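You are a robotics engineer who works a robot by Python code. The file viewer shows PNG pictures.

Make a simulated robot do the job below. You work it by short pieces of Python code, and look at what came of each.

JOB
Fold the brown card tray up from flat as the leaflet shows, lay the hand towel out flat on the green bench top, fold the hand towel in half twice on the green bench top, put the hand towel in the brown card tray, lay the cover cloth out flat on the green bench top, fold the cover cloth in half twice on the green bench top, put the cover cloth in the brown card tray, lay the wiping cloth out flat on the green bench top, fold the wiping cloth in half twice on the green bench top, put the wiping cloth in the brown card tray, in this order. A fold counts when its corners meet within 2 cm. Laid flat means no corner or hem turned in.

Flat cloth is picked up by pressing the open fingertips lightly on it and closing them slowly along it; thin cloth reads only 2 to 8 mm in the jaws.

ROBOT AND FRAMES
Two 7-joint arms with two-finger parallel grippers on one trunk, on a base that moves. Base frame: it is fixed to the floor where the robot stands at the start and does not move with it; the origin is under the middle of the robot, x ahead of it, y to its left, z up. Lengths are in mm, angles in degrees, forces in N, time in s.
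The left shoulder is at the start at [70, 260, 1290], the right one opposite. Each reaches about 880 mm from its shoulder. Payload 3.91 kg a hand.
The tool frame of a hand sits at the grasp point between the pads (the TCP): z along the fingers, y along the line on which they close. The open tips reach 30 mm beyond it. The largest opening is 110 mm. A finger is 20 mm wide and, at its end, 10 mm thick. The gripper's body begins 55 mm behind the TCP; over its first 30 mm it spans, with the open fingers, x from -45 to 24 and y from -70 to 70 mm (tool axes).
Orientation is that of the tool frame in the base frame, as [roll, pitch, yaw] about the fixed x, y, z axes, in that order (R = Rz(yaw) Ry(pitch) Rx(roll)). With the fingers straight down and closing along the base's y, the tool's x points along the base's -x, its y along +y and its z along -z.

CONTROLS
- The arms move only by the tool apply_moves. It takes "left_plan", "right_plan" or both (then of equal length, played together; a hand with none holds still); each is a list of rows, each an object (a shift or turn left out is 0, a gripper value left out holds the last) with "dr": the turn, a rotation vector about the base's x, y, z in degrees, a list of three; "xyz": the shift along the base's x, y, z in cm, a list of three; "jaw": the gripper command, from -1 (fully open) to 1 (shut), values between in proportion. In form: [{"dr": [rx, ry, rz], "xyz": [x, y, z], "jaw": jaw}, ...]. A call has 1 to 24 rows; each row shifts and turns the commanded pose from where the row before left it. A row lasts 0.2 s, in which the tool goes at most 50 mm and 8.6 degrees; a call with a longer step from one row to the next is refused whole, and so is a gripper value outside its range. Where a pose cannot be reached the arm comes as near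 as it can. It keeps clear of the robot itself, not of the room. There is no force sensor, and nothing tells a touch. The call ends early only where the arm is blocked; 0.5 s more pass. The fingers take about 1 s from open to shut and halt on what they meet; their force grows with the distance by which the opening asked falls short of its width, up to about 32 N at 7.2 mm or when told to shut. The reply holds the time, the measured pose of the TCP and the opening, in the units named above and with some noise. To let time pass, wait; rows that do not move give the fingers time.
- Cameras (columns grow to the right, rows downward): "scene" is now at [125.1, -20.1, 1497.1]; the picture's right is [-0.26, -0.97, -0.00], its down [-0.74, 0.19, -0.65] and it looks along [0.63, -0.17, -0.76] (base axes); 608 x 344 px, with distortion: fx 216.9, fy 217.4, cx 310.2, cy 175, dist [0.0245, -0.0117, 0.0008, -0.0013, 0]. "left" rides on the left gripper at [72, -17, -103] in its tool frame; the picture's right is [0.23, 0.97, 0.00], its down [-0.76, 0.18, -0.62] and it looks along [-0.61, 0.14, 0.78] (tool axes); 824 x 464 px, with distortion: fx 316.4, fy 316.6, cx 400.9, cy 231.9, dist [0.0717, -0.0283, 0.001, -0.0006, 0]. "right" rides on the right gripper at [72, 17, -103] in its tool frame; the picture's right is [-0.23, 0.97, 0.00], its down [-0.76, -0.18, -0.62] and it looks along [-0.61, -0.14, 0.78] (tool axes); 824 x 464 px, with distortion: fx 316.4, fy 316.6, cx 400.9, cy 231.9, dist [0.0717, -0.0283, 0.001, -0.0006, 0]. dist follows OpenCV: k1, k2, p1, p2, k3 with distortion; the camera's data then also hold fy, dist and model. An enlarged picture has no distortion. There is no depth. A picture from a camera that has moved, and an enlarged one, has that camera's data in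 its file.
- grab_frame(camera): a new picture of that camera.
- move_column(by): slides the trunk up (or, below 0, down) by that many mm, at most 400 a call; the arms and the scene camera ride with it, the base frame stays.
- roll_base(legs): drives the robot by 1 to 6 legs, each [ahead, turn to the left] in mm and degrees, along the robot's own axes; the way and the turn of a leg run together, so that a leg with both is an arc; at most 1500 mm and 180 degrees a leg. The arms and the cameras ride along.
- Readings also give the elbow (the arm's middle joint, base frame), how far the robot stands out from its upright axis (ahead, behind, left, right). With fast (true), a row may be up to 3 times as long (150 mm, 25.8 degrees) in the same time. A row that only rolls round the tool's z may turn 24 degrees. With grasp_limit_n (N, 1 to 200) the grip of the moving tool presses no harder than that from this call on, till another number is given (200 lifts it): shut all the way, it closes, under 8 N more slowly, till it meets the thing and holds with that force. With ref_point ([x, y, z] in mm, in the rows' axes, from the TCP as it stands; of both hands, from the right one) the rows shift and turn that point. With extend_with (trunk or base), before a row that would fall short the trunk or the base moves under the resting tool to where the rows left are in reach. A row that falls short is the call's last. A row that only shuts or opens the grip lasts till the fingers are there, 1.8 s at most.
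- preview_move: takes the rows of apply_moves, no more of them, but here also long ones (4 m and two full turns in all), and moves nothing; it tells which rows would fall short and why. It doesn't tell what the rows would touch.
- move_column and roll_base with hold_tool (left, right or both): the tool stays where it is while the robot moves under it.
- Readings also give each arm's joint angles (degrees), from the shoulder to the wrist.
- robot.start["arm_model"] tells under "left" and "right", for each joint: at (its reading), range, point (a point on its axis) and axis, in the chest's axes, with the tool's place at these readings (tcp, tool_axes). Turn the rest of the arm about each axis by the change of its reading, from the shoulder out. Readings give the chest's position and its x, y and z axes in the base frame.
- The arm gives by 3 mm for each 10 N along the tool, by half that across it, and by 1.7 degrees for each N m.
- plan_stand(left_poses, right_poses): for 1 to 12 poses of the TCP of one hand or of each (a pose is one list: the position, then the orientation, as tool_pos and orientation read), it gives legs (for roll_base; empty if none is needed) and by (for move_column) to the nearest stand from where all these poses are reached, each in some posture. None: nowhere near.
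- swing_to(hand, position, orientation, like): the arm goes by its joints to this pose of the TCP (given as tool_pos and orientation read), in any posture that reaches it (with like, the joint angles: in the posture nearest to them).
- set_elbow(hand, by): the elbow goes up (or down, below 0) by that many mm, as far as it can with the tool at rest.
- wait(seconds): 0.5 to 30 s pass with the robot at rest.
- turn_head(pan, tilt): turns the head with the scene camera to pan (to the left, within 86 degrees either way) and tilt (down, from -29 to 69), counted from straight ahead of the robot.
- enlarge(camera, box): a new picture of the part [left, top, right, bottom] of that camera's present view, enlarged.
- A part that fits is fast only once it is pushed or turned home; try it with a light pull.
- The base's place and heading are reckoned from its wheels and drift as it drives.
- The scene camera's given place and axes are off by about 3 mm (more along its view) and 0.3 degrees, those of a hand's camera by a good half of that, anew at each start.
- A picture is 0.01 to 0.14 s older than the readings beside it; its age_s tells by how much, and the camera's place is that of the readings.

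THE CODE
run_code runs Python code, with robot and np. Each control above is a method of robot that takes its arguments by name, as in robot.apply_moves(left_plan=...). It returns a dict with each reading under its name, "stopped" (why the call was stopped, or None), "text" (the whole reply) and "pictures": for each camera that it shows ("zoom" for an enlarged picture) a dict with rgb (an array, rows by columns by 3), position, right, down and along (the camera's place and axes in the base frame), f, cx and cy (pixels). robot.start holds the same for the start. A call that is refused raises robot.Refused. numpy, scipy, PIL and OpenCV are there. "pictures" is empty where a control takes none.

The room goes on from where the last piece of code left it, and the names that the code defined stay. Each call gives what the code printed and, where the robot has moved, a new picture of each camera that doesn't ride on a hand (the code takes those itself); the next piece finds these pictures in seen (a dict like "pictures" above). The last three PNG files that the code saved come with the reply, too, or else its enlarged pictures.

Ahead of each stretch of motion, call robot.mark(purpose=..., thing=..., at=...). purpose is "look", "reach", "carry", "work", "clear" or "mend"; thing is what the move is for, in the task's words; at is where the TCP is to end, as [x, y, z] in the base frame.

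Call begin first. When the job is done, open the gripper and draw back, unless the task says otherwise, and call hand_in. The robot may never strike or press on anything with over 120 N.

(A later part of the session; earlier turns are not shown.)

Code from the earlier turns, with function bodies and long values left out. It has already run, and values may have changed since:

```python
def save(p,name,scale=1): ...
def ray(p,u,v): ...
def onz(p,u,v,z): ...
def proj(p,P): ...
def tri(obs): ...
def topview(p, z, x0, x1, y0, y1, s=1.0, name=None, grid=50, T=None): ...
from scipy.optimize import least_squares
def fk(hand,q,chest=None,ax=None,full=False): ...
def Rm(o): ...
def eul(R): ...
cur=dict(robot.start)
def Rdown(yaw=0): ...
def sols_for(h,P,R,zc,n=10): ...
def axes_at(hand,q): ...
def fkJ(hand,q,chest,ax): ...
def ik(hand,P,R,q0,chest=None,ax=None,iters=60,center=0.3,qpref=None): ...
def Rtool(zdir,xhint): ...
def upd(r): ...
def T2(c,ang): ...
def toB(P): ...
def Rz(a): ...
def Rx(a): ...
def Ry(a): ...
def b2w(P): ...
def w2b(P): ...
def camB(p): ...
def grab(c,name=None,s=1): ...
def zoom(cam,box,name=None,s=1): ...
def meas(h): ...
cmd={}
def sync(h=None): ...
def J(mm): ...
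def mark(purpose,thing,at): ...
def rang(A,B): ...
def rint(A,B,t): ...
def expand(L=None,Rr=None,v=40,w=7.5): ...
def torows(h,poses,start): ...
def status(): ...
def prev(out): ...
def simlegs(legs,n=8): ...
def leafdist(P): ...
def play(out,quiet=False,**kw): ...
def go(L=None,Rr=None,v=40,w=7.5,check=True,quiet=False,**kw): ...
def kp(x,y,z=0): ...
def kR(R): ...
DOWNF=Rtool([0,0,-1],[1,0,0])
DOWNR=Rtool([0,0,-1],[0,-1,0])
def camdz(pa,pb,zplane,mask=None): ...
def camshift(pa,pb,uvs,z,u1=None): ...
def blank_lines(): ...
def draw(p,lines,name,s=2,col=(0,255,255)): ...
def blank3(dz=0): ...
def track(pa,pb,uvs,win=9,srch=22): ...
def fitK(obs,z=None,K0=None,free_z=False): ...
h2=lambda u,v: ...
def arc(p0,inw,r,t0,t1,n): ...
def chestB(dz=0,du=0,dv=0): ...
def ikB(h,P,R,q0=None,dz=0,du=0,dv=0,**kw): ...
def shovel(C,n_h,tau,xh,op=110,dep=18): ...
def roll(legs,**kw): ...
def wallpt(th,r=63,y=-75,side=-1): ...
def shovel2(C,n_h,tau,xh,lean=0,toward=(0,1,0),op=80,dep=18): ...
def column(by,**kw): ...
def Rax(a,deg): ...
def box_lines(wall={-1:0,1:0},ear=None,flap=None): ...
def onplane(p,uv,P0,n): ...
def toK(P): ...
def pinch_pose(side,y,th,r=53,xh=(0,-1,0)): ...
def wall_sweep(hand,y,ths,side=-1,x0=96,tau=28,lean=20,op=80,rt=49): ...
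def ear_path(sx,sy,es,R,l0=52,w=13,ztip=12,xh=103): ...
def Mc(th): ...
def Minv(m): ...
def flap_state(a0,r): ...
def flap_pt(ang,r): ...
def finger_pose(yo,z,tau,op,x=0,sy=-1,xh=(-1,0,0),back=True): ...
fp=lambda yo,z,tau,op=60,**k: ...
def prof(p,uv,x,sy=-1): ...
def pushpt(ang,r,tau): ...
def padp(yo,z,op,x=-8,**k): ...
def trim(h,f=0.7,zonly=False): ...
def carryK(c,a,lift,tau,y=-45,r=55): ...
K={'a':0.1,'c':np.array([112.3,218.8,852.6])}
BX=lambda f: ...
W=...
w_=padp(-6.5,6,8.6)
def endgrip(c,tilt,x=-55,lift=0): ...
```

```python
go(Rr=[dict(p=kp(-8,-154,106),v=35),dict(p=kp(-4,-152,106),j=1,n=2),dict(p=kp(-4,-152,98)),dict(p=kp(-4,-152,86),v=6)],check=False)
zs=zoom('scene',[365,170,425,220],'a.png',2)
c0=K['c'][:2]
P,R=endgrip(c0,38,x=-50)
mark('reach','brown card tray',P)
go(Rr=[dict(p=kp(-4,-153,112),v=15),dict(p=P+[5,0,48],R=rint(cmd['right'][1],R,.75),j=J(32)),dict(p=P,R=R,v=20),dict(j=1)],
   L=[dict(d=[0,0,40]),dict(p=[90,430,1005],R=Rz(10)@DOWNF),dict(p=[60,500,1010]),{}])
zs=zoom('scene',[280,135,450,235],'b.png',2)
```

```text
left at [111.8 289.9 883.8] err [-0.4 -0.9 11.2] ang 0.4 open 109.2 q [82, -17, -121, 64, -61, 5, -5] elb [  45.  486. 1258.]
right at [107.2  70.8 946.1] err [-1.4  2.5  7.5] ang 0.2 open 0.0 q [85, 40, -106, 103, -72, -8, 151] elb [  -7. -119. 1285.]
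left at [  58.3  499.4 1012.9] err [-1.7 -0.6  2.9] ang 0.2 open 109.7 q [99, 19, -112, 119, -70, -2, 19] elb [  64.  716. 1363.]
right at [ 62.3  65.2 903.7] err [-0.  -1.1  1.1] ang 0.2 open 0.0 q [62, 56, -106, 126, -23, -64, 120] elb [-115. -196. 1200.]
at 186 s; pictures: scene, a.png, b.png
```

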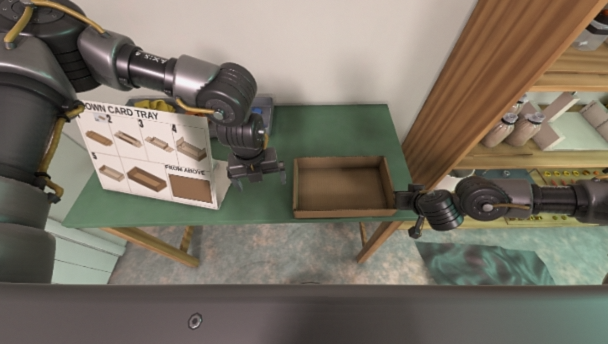

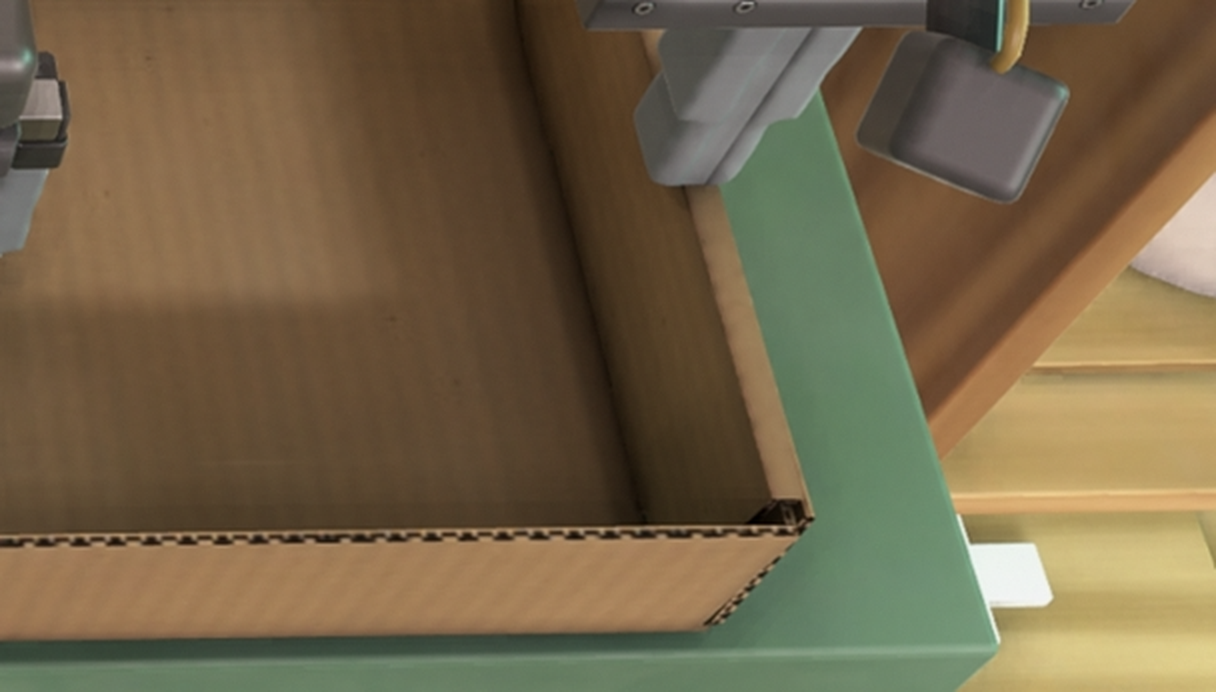

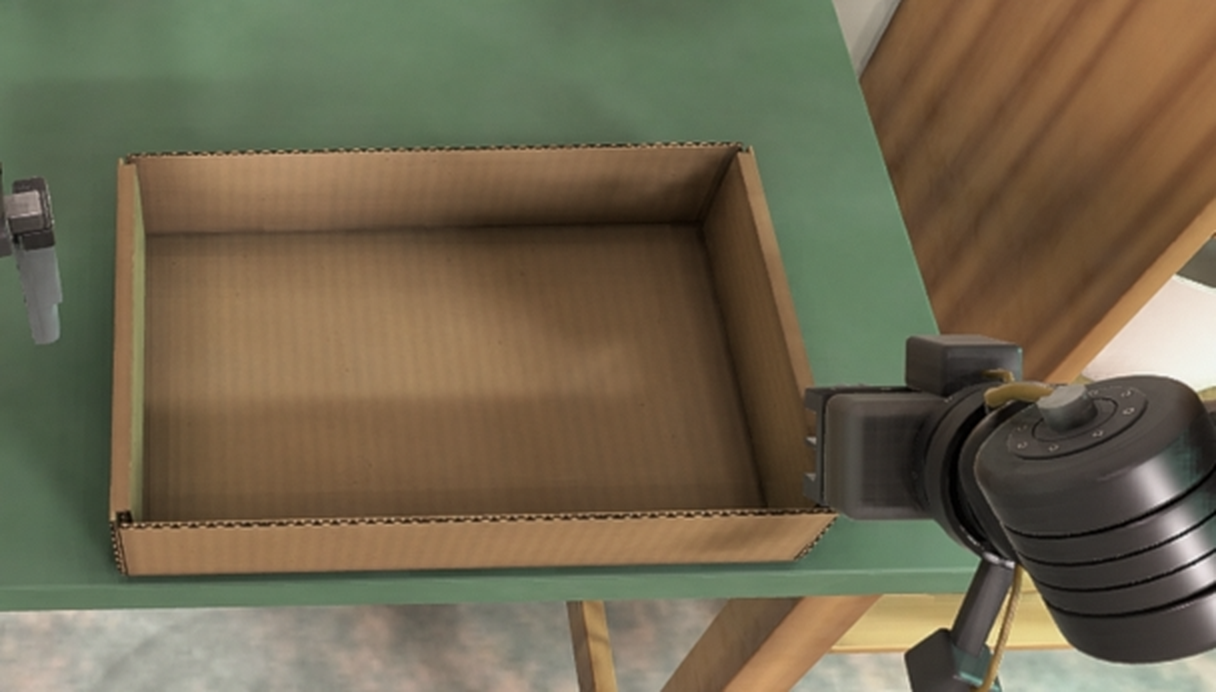

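```python
o_s=[(zs,h2(120,157),(98,157,63)),(zs,h2(750,146),(98,-157,63)),(zs,h2(111,524),(-98,157,63)),(zs,h2(836,511),(-98,-157,63)),(zs,h2(124,575),(-97,157,-2)),(zs,h2(797,559),(-97,-157,-2))]
Ks=fitK(o_s,z=853.5)
K={'a':Ks['a'],'c':np.r_[Ks['c'][:2],852.6]}
BT=lambda:box_lines({-1:88,1:88},{(1,1):90,(-1,1):90,(1,-1):90,(-1,-1):90},{1:(90,90,90),-1:(90,90,90)})
R9=grab('right'); draw(R9,BT(),'r.png')
```

```text
fit [109.2 254.3   0.2 852.6] res [1.3 2.  1.8 2.5 0.6 2.6]
at 186 s; pictures: r.png
```

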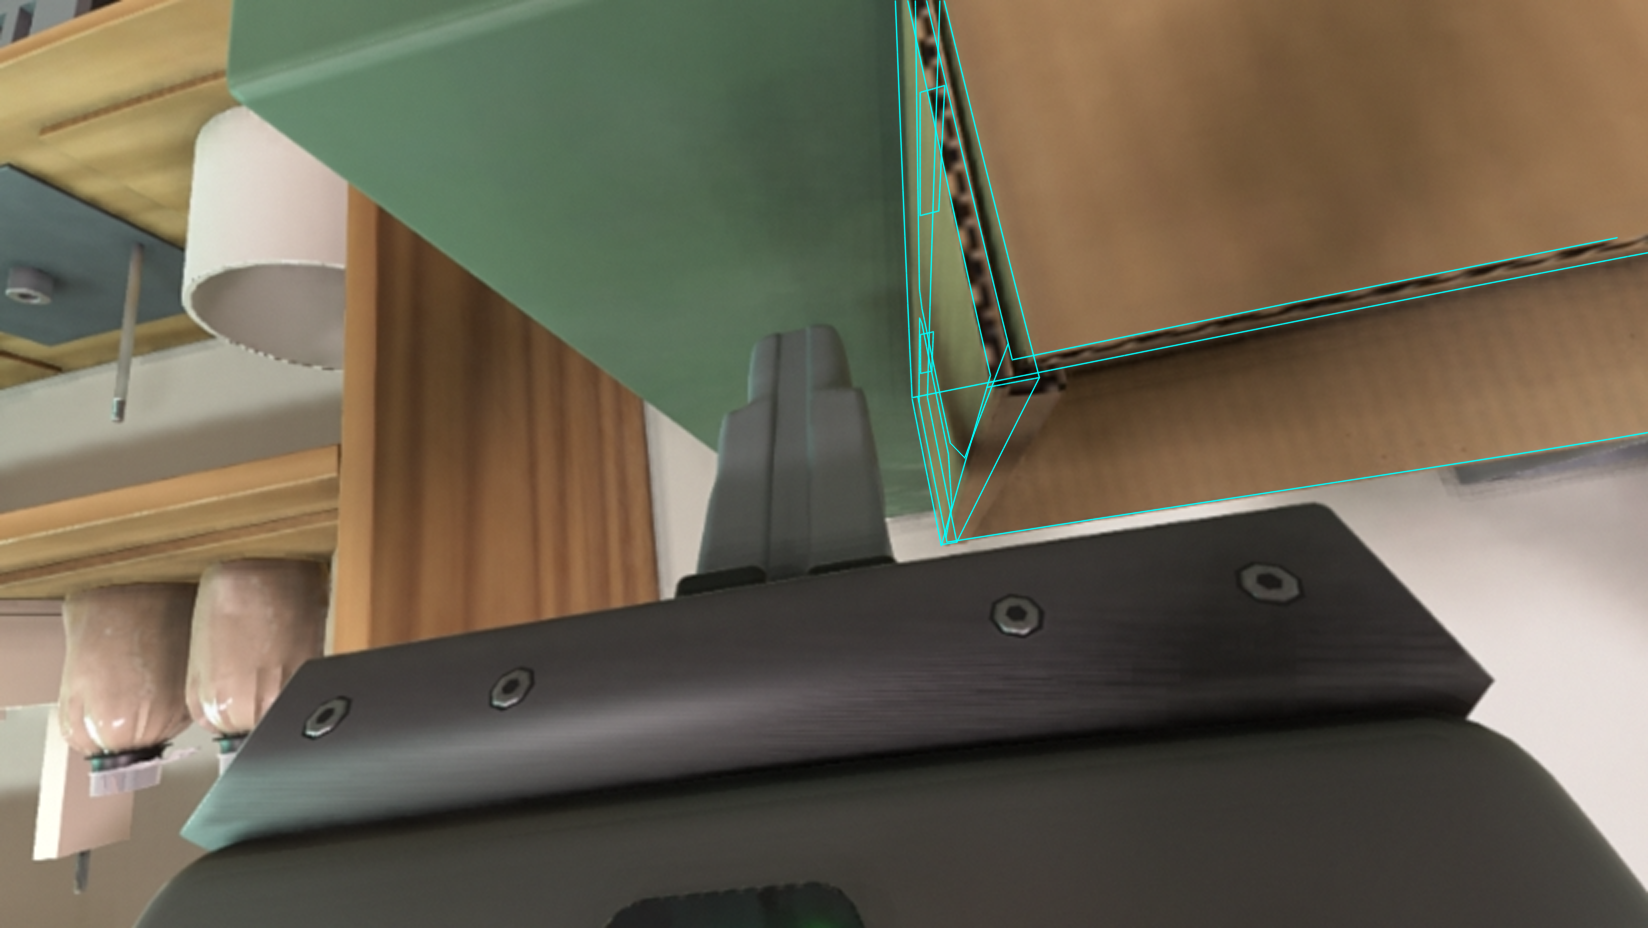

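```python
K['c'][1]=255.3
c0=K['c'][:2]; P,R=endgrip(c0,38,x=-48)
mark('mend','brown card tray',P)
go(Rr=[dict(p=cmd['right'][0]+[-8,0,52]),dict(p=P+[-8,0,52],j=J(32),n=2),dict(p=P,v=20),dict(j=1)])
R9=grab('right'); draw(R9,BT(),'r.png')
```

```text
PREVIEW: right hand would fall short: row 4 (row 4: joint 3, 7 at its end (1 is at the shoulder); short by 10.0 mm and 0.0 degrees; another posture of the arm reaches the last pose; with extend_with the robot looks for a place from which the rows are in reach)
Traceback (most recent call last):
  File "code83", line 5, in <module>
    go(Rr=[dict(p=cmd['right'][0]+[-8,0,52]),dict(p=P+[-8,0,52],j=J(32),n=2),dict(p=P,v=20),dict(j=1)])
    ~~^^^^^^^^^^^^^^^^^^^^^^^^^^^^^^^^^^^^^^^^^^^^^^^^^^^^^^^^^^^^^^^^^^^^^^^^^^^^^^^^^^^^^^^^^^^^^^^^^
  File "code22", line 21, in go
    if 'every row is in reach' not in t or 'short' in t: print('PREVIEW:',t); raise RuntimeError('preview short')
                                                                              ^^^^^^^^^^^^^^^^^^^^^^^^^^^^^^^^^^^
RuntimeError: preview short
at 186 s; pictures: scene
```

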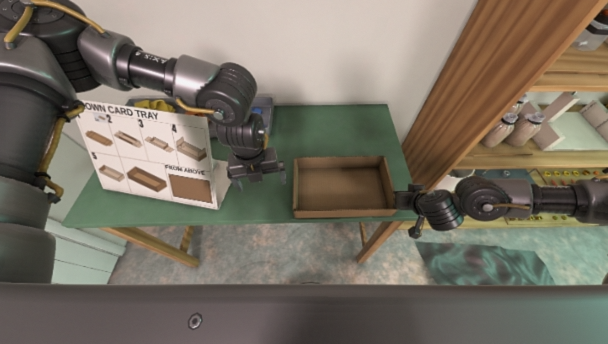

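```python
c1=np.array([452,300.])
for tilt,x in[(33,-48),(34,-40),(36,-30),(38,-22),(30,-55)]:
    P,R=endgrip(c0,tilt,x=x); P1,_=endgrip(c1,tilt,x=x)
    Wg=[dict(p=cmd['right'][0]+[5,0,45],R=R),dict(p=P+[0,0,46],j=J(32),n=2),dict(p=P,v=20),dict(j=1),dict(p=P+[10,0,8]),dict(p=P1+[0,0,8]),dict(p=P1)]
    print(tilt,x,prev(expand(Rr=Wg)))
```

```text
33 -48 right hand would fall short: row 4 (row 4: joint 7 at its end (1 is at the shoulder); short by 7.0 mm and 0.0 degrees; another posture of the arm reaches the last pose; with extend_with the robot looks for a place from which the rows are in reach)
34 -40 every row is in reach
36 -30 every row is in reach
38 -22 every row is in reach
30 -55 right hand would fall short: row 4 (row 4: joint 7 at its end (1 is at the shoulder); short by 11.0 mm and 0.0 degrees; another posture of the arm reaches the last pose; with extend_with the robot looks for a place from which the rows are in reach)
at 186 s; pictures: scene
```

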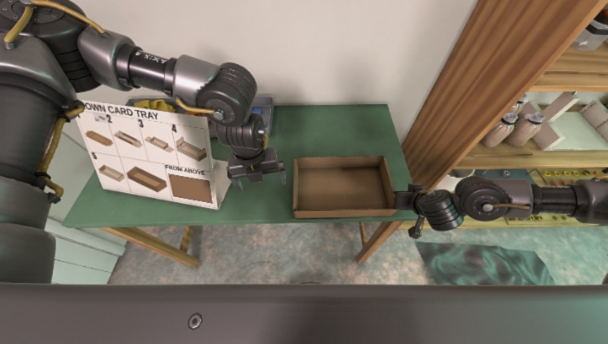

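```python
P,R=endgrip(c0,36,x=-30); P1,_=endgrip(c1,36,x=-30)
go(Rr=[dict(p=cmd['right'][0]+[5,0,45],R=R),dict(p=P+[0,0,46],j=J(32),n=2),dict(p=P,v=20),dict(j=1)])
R9=grab('right'); draw(R9,BT(),'r.png')
```

```text
left at [  57.7  498.3 1014. ] err [-2.3 -1.7  4. ] ang 0.2 open 109.7 q [98, 19, -112, 119, -70, -2, 19] elb [  63.  718. 1361.]
right at [ 78.5 102.9 903.6] err [-0.7  1.6  1. ] ang 0.1 open 9.1 q [68, 46, -108, 124, -48, -64, 147] elb [ -54. -146. 1206.]
at 188 s; pictures: scene, r.png
```

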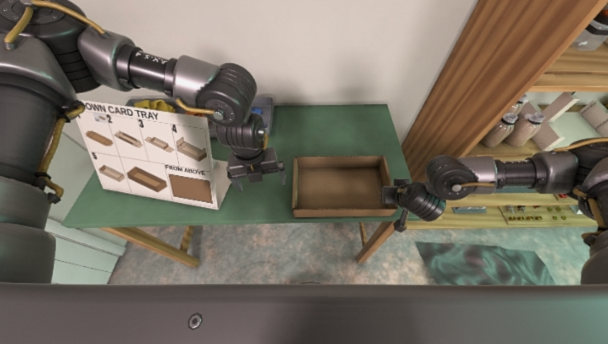

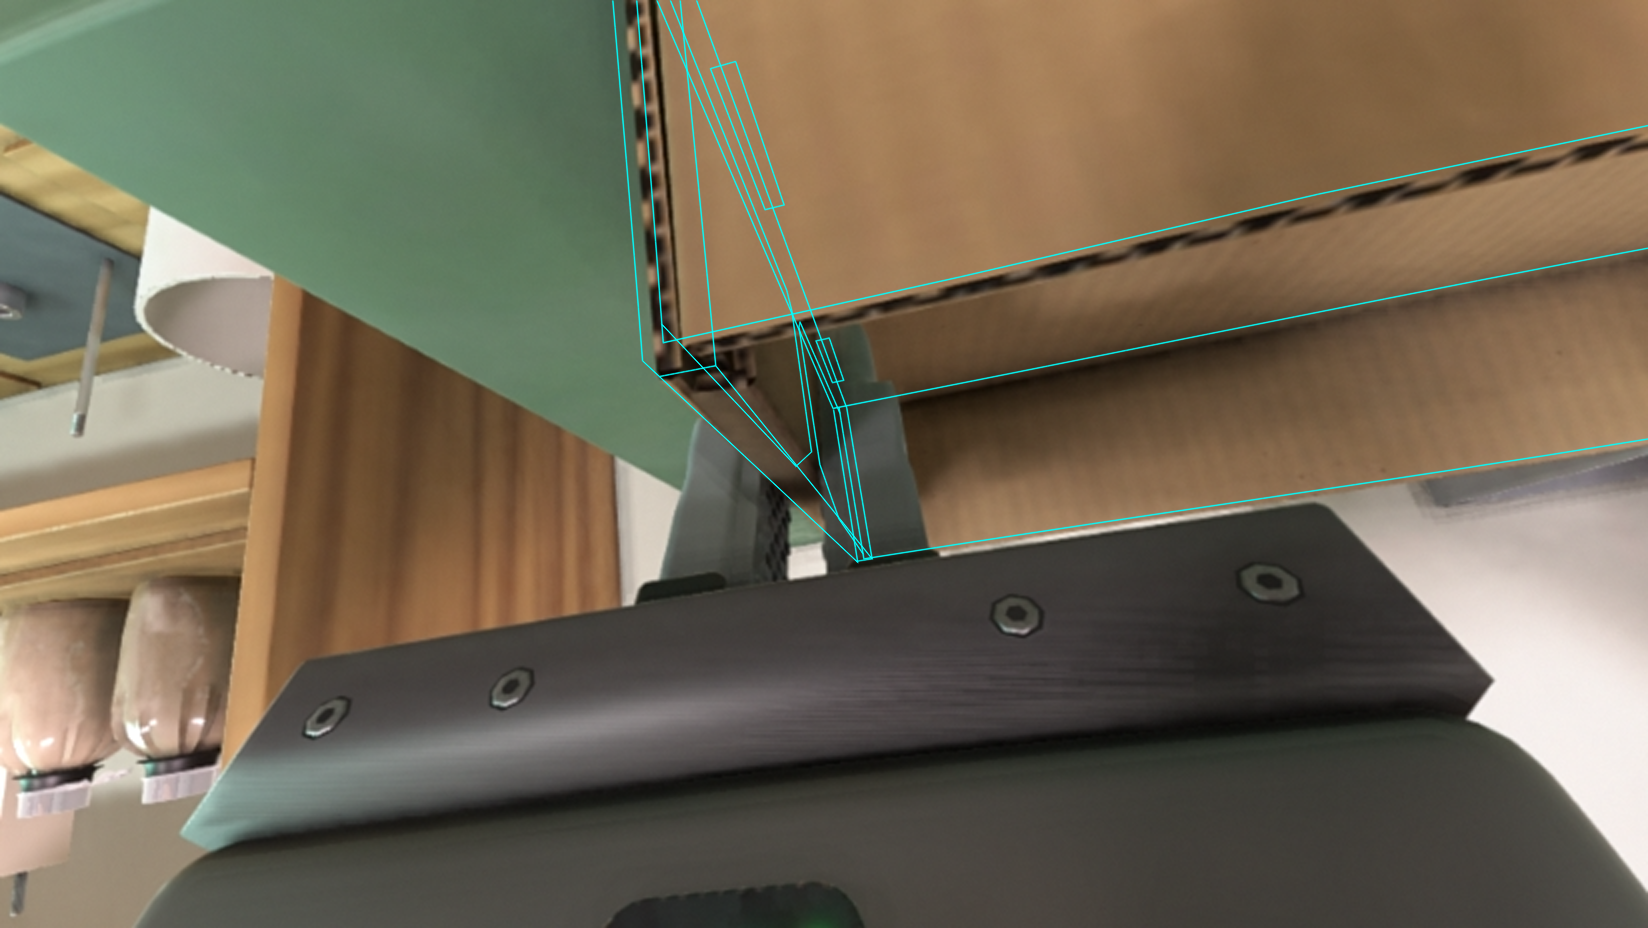

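```python
mark('carry','brown card tray',P1)
go(Rr=[dict(p=P+[10,0,8],v=10),dict(p=P+(P1-P)*.12+[0,0,10],v=25),dict(p=P+(P1-P)*.9+[0,0,10],v=35),dict(p=P1+[0,0,4],v=18),dict(p=P1+[0,0,-1]),dict(j=J(32),n=2)],quiet=True)
trim('left')
mark('clear','brown card tray',[60,200,1075])
go(Rr=[dict(p=P1+[-45,0,55],v=30),dict(p=[250,160,1020],R=rint(R,DOWNR,.4)),dict(p=[60,190,1072],R=Rtool([.12,.1,-1],[0,-1,0]),w=8.4)],
   L=[{},{},dict(p=[70,530,1072],R=Rtool([.12,-.1,-1],[1,0,0]),j=J(60))])
S3=grab('scene')
zs=zoom('scene',[260,85,400,165],'b.png',2)
```

```text
left at [  71.6  529.5 1070.6] err [ 1.6 -0.5 -1.4] ang 0.4 open 59.9 q [105, 29, -108, 127, -69, -3, 8] elb [  31.  783. 1398.]
right at [  56.2  191.9 1071.8] err [-3.8  1.9 -0.2] ang 0.2 open 31.7 q [105, 29, -108, 129, -69, -3, 96] elb [  22.  -58. 1396.]
at 196 s; pictures: scene, b.png
```

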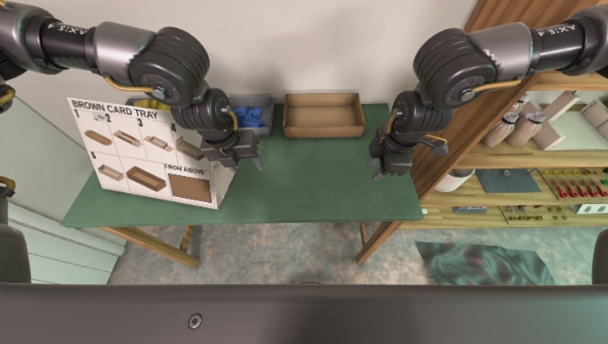

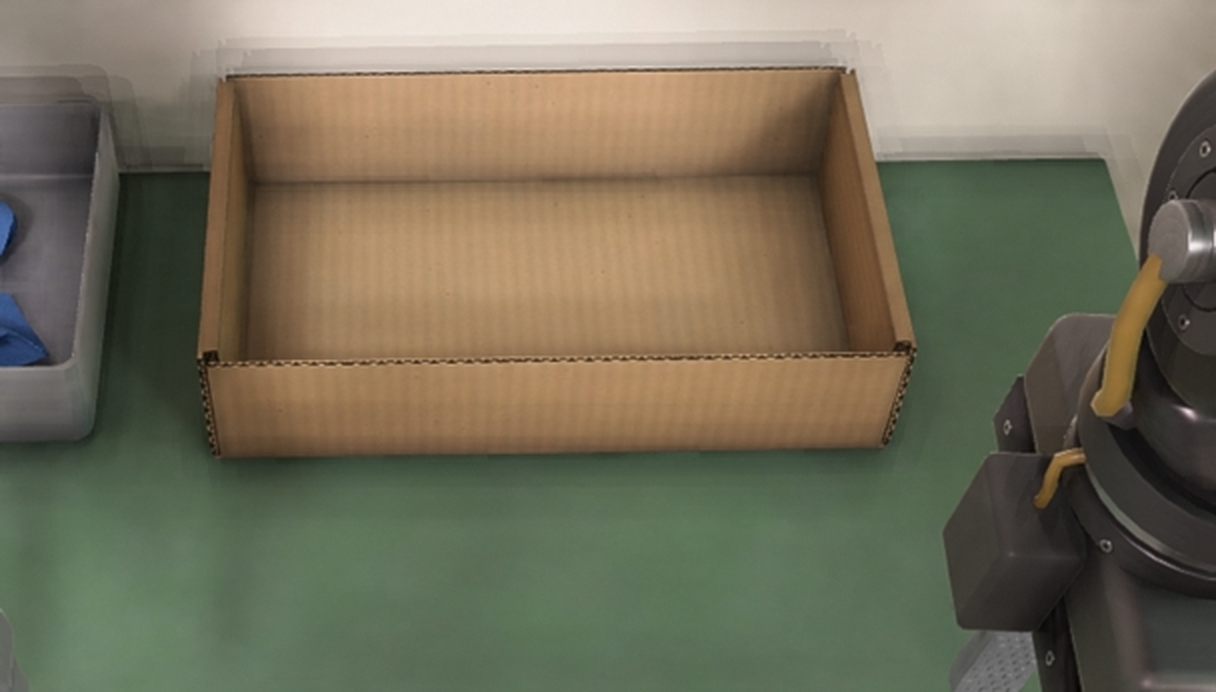

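```python
o_s=[(zs,h2(219,80),(98,157,63)),(zs,h2(853,70),(98,-157,63)),(zs,h2(198,362),(-98,157,63)),(zs,h2(916,350),(-98,-157,63)),(zs,h2(215,457),(-97,157,-2)),(zs,h2(887,447),(-97,-157,-2))]
K={'a':0,'c':np.array([452,300,852.6])}; Ks=fitK(o_s,z=853.5); TRAY={'a':Ks['a'],'c':np.r_[Ks['c'][:2],852.6]}
def plan3(target,h_end,d1=60,d3=60,sign=1):
    def res(x):
        legs=[[sign*d1,x[0]],[x[1],0],[sign*d3,x[2]]]; p,h=simlegs(legs)[-1]; return np.r_[p-target,(h-h_end)*3]
    x,y,h=cur['robot x, y, heading']; p=w2b([x,y,0])[:2]; d=np.array(target)-p; a=np.degrees(np.arctan2(sign*d[1],sign*d[0]))
    s=least_squares(res,[a-(h+14.1),sign*np.linalg.norm(d)*.7,h_end-a])
    return [[sign*d1,float(round(s.x[0],1))],[float(round(s.x[1])),0],[sign*d3,float(round(s.x[2],1))]]
legs=plan3([-185,700],0); print(legs,cur['trunk travel left (down, up)'])
mark('reach','hand towel',[265,860,1185])
column(min(112,cur['trunk travel left (down, up)'][1]-2)); sync(); status()
```

```text
fit [453.4 301.9   0.2 852.6] res [1.5 1.5 2.5 1.7 1.9 2.3]
[[60, 70.7], [284.0, 0], [60, -70.0]] [-828.0, 112.0]
None [-938.0, 2.0]
left at [  72.2  529.1 1179.5] err [0. 0. 0.] ang 0.0 open 59.9 q [106, 29, -110, 127, -68, -4, 8] elb [  38.  781. 1512.]
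right at [  58.4  193.1 1180.9] err [0. 0. 0.] ang 0.0 open 31.7 q [105, 29, -108, 128, -68, -3, 96] elb [  21.  -59. 1512.]
at 198 s; pictures: scene
```

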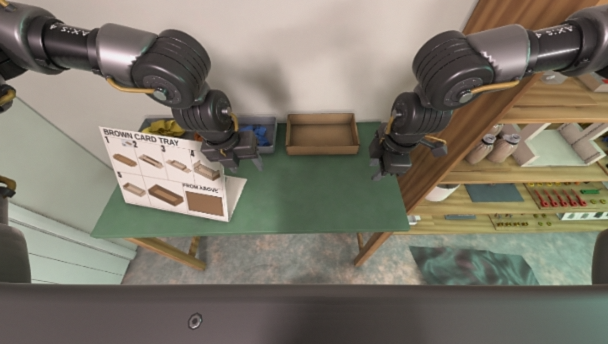

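```python
roll(legs); sync(); status()
S4=grab('scene')
topview(S4,854,-100,650,-50,1250,1.0,'top.png',50)
```

```text
None [319.5, 337.3, -15.6] [-185.3  691.9 1428.9]
left at [ 263.5  852.3 1180. ] err [0. 0. 0.] ang 0.0 open 59.9 q [106, 29, -109, 127, -68, -4, 8] elb [ 228. 1102. 1511.]
right at [ 245.7  513.5 1182.2] err [0. 0. 0.] ang 0.0 open 31.7 q [105, 29, -108, 128, -68, -3, 96] elb [ 209.  263. 1513.]
at 207 s; pictures: scene, top.png
```

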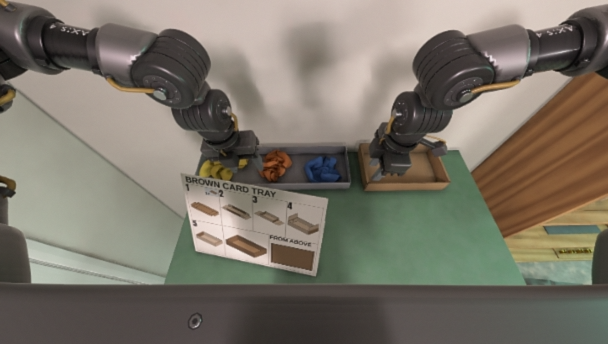

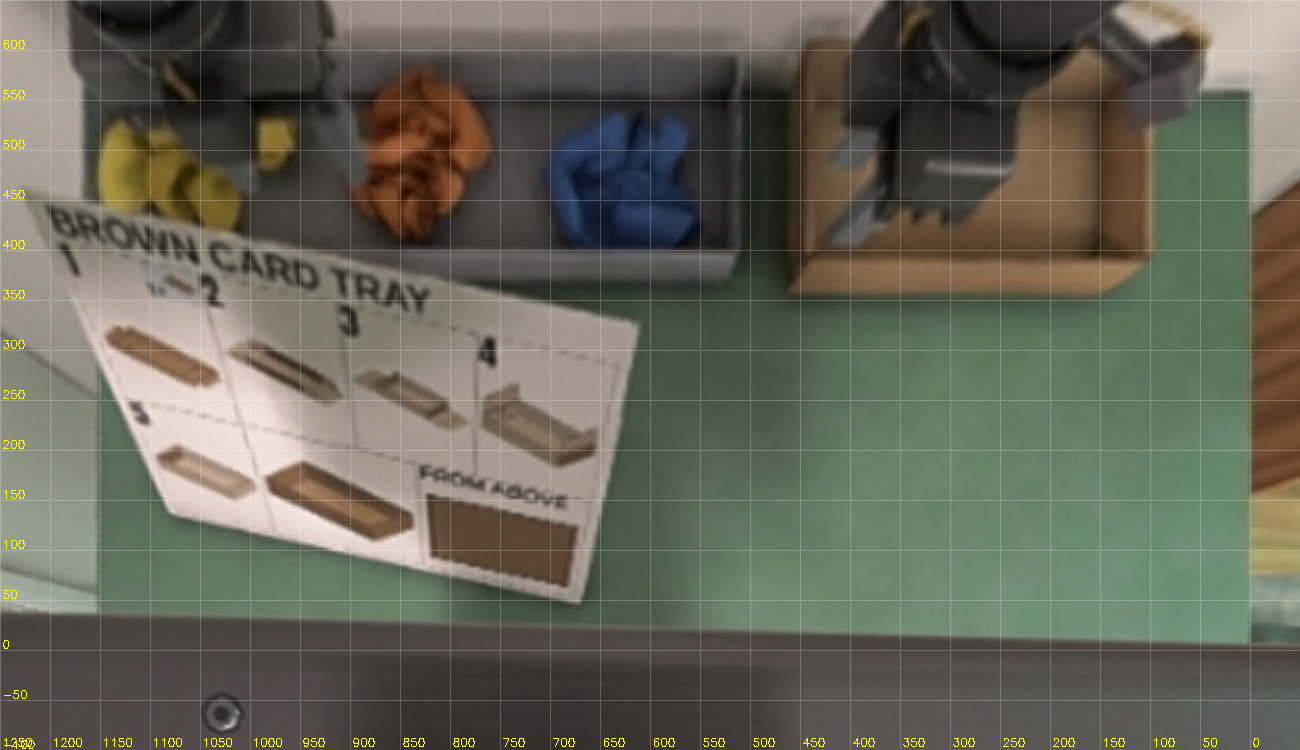

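```python
Rh=Rtool([np.sin(np.radians(20)),0,-np.cos(np.radians(20))],[1,0,0])
mark('reach','hand towel',[450,990,1070])
go(L=[dict(p=[390,920,1165],R=Rh),dict(p=[450,980,1075])])
La=grab('left','l.png',2)
S5=grab('scene')
def zat(cam,P,half,name=None,s=2,pic=None):
    pic=pic or grab(cam); uv=proj(pic,P)[0]; H,Wd=pic['rgb'].shape[:2]; hh=half*H/Wd
    x0=np.clip(uv[0]-half,0,Wd-2*half); y0=np.clip(uv[1]-hh,0,H-2*hh)
    return zoom(cam,[x0,y0,x0+2*half,y0+2*hh],name,s)
zo=zat('scene',(480,720,880),50,'a.png'); zy=zat('scene',(480,1020,880),50,'b.png')
```

```text
left at [ 450.3  979.4 1074. ] err [ 0.3 -0.6 -1. ] ang 0.3 open 59.9 q [92, 35, -117, 87, -52, -13, -37] elb [ 221. 1135. 1426.]
right at [ 245.2  513.5 1180.5] err [-0.5 -0.  -1.7] ang 0.0 open 31.7 q [105, 29, -108, 128, -68, -4, 96] elb [ 209.  263. 1513.]
at 209 s; pictures: scene, l.png, a.png, b.png
```

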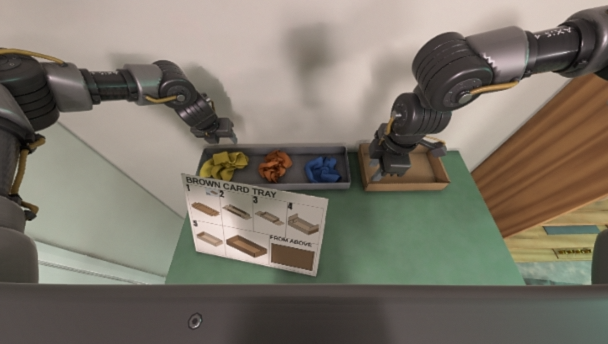

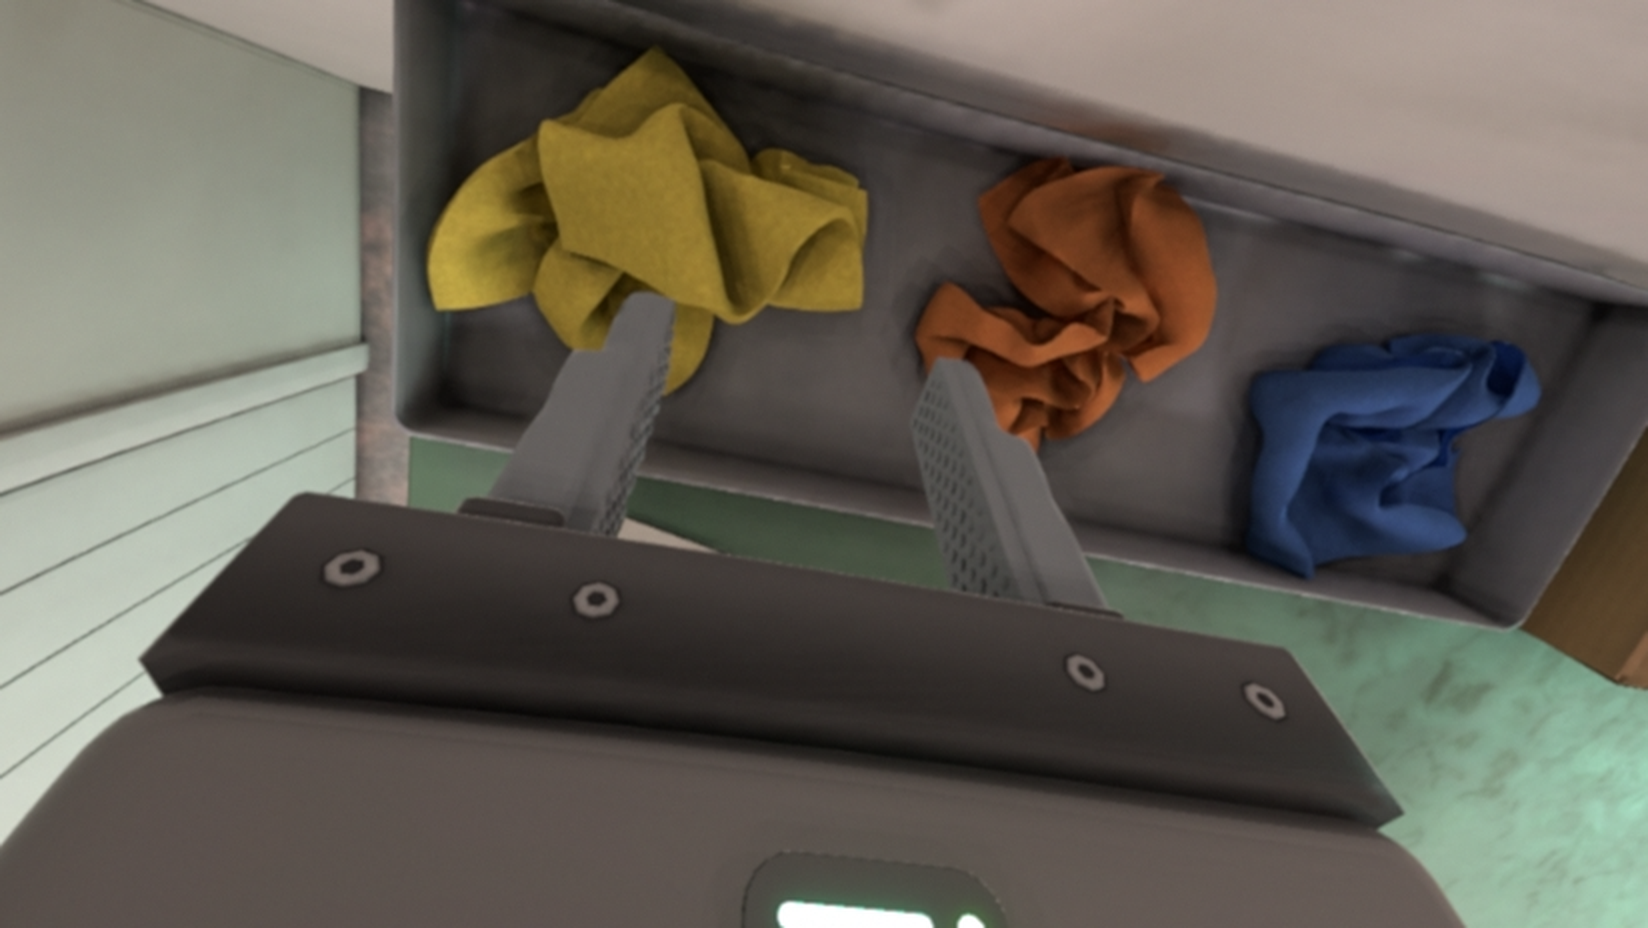

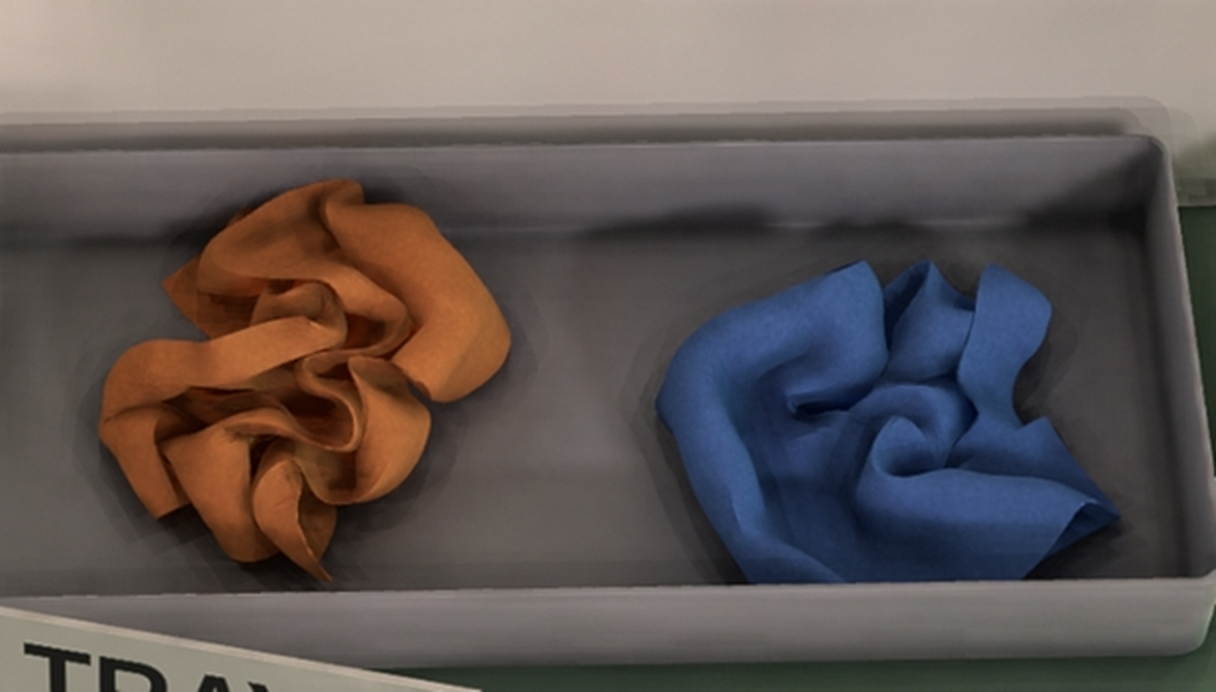

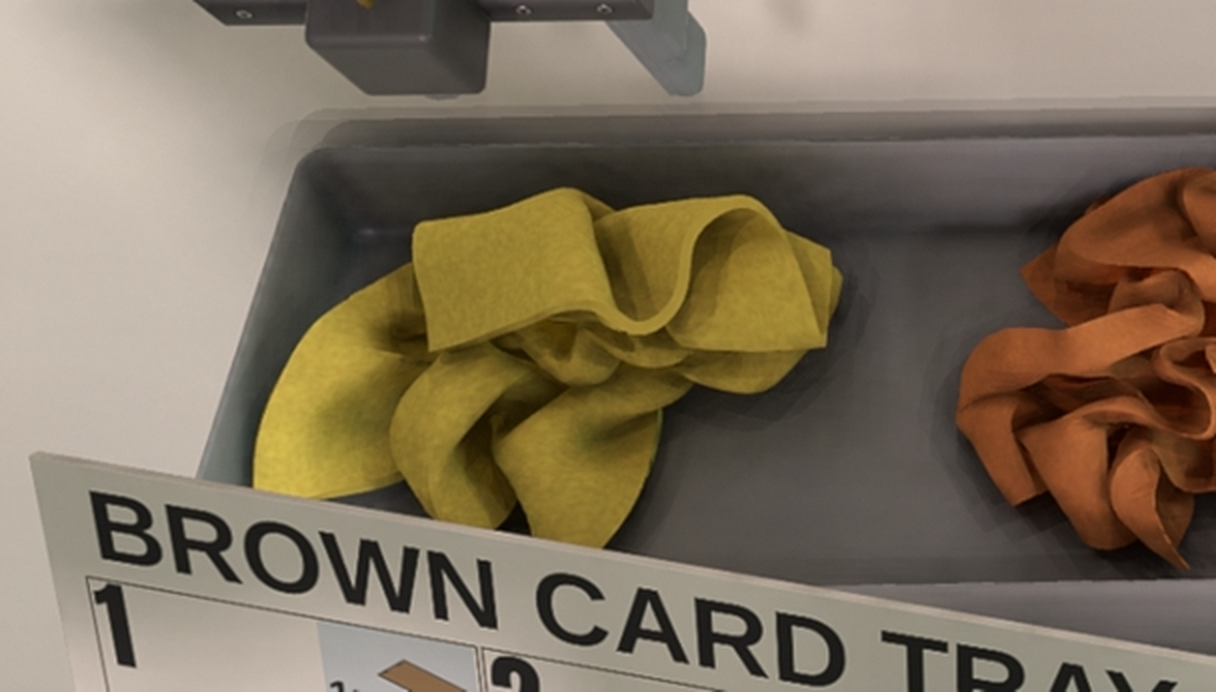

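```python
Ly=zoom('left',[205,15,445,200],'a.png',2)
zoom('left',[450,70,620,230],'b.png',2)
zoom('left',[615,155,785,295],'c.png',2)
```

```text
at 209 s; pictures: a.png, b.png, c.png
```

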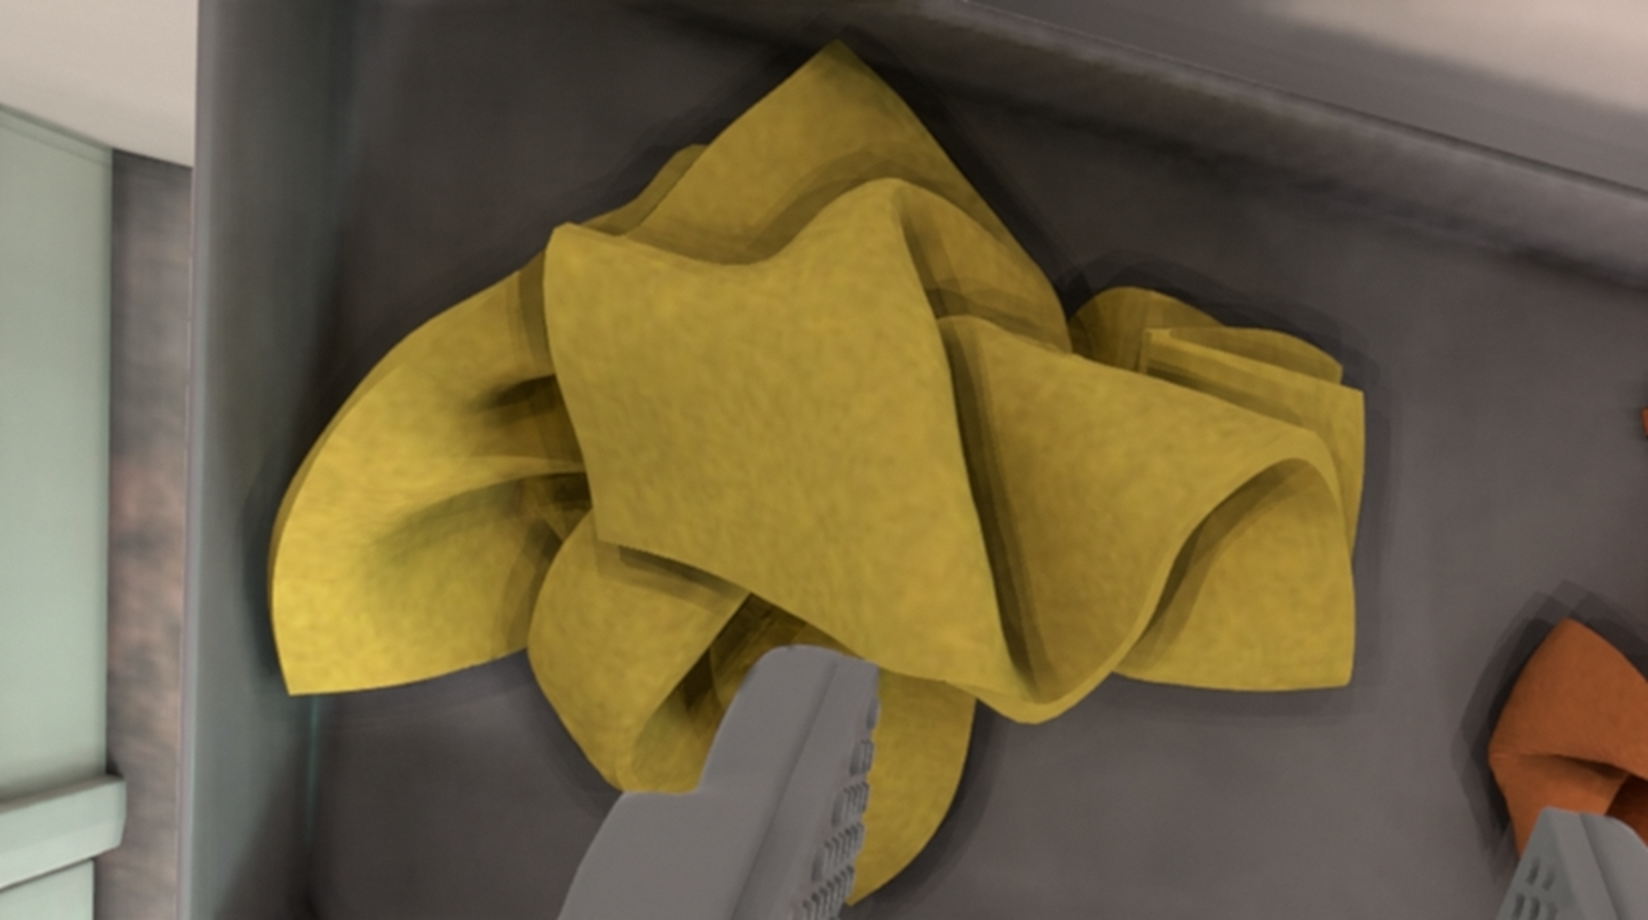

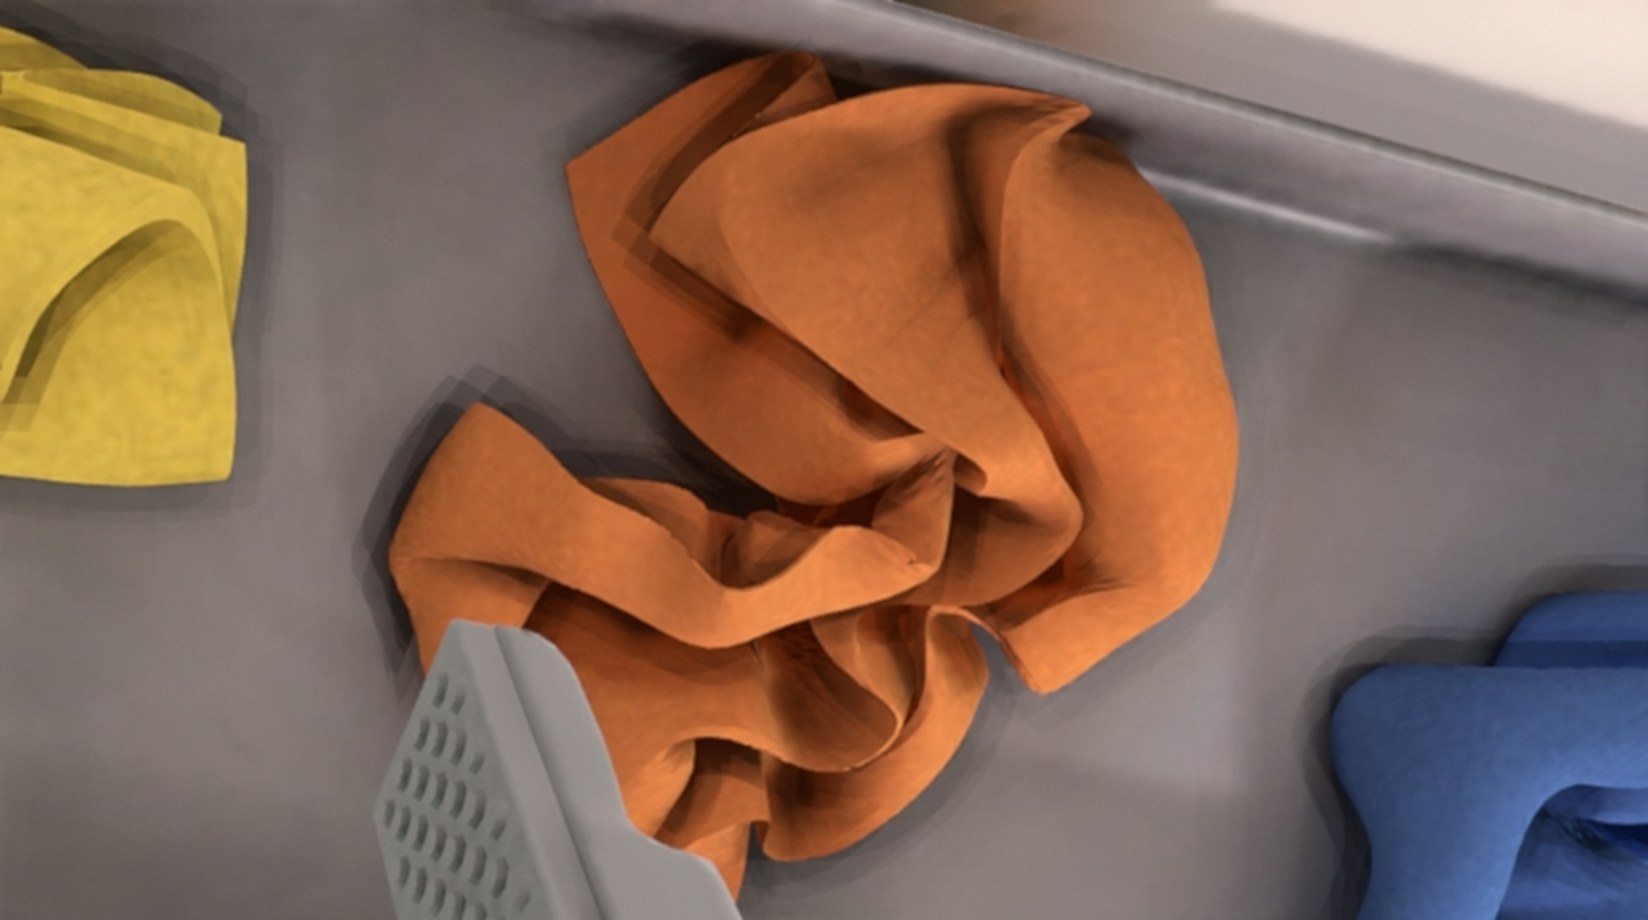

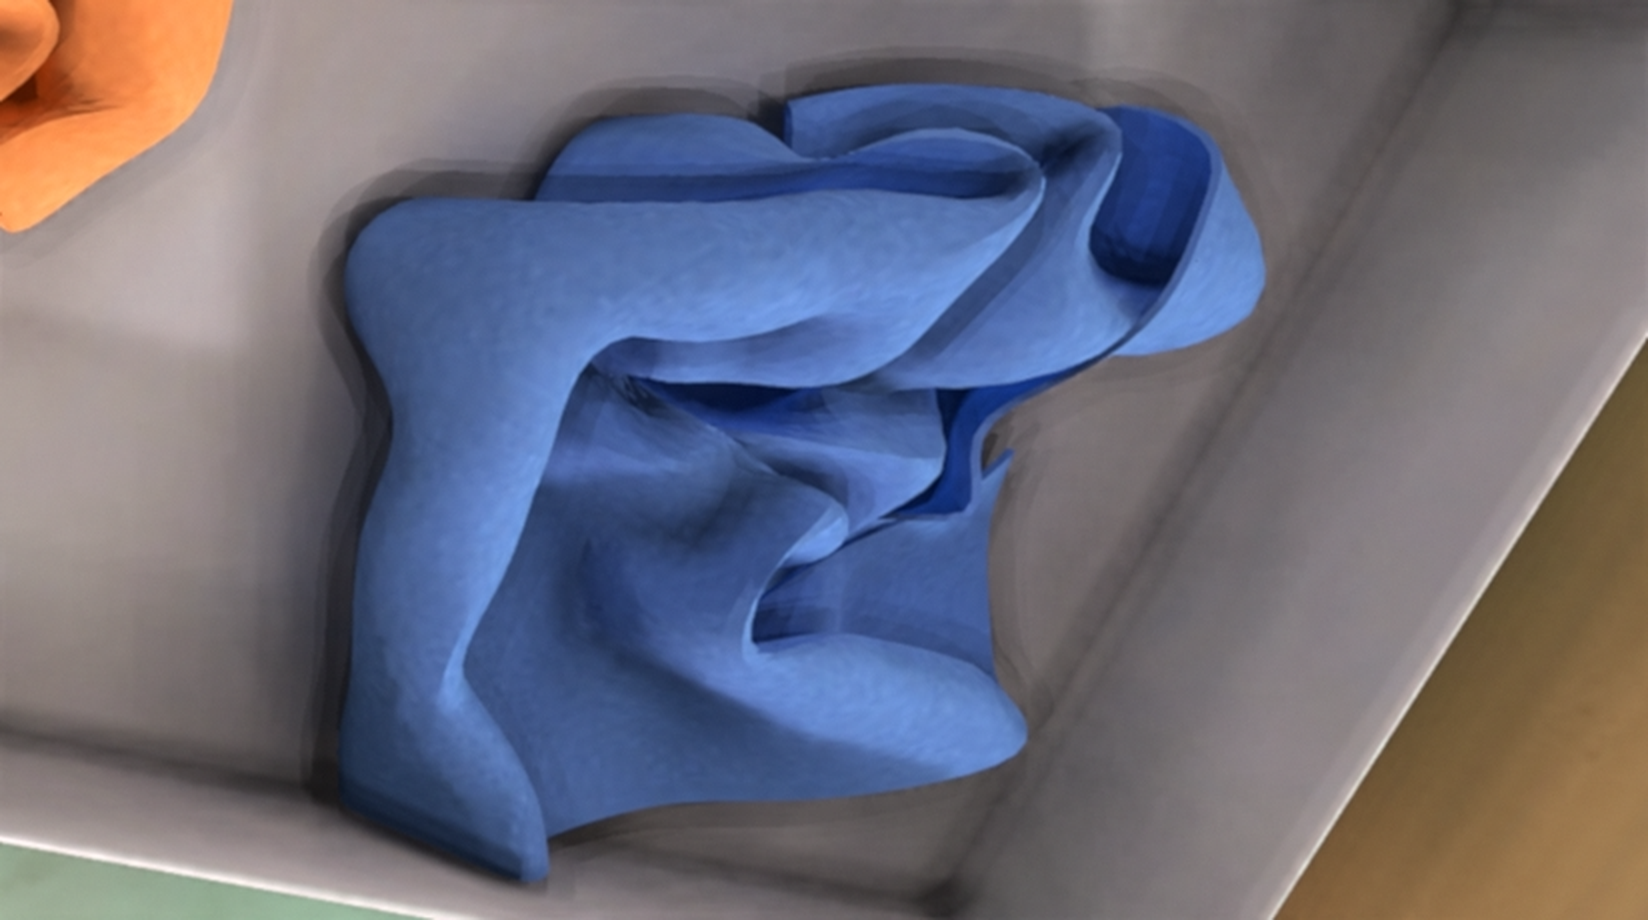

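```python
for n,a,b in[('A',(598,540),(431,351)),('A-back',(557,232),(414,225)),('dip',(1030,720),(640,333)),('arch',(1305,440),(742,197)),('C',(1350,685),(826,347)),('C-left',(1112,675),(668,340)),('R2',(1362,392),(830,250)),('B',(290,693),(253,487)),('top',(893,182),(572,188))]:
    print(n,tri([(Ly,*h2(*a)),(zy,*h2(*b))]))
topview(Ly,880,390,570,900,1150,5,'a.png',20)
```

```text
A (array([ 462.8, 1071.8,  904.2]), [2.6, 2.6])
A-back (array([ 506.4, 1080.2,  918. ]), [1.0, 1.0])
dip (array([452.1, 994.4, 925. ]), [3.9, 3.9])
arch (array([502.5, 963.5, 933.8]), [1.3, 1.3])
C (array([466.5, 940.1, 896.1]), [1.9, 1.9])
C-left (array([459.3, 985.8, 913.4]), [0.2, 0.2])
R2 (array([516.7, 948.5, 884.9]), [2.3, 2.3])
B (array([ 422.5, 1128.7,  884.7]), [1.7, 1.7])
top (array([ 526. , 1032.5,  911.8]), [1.6, 1.6])
at 209 s; pictures: a.png
```

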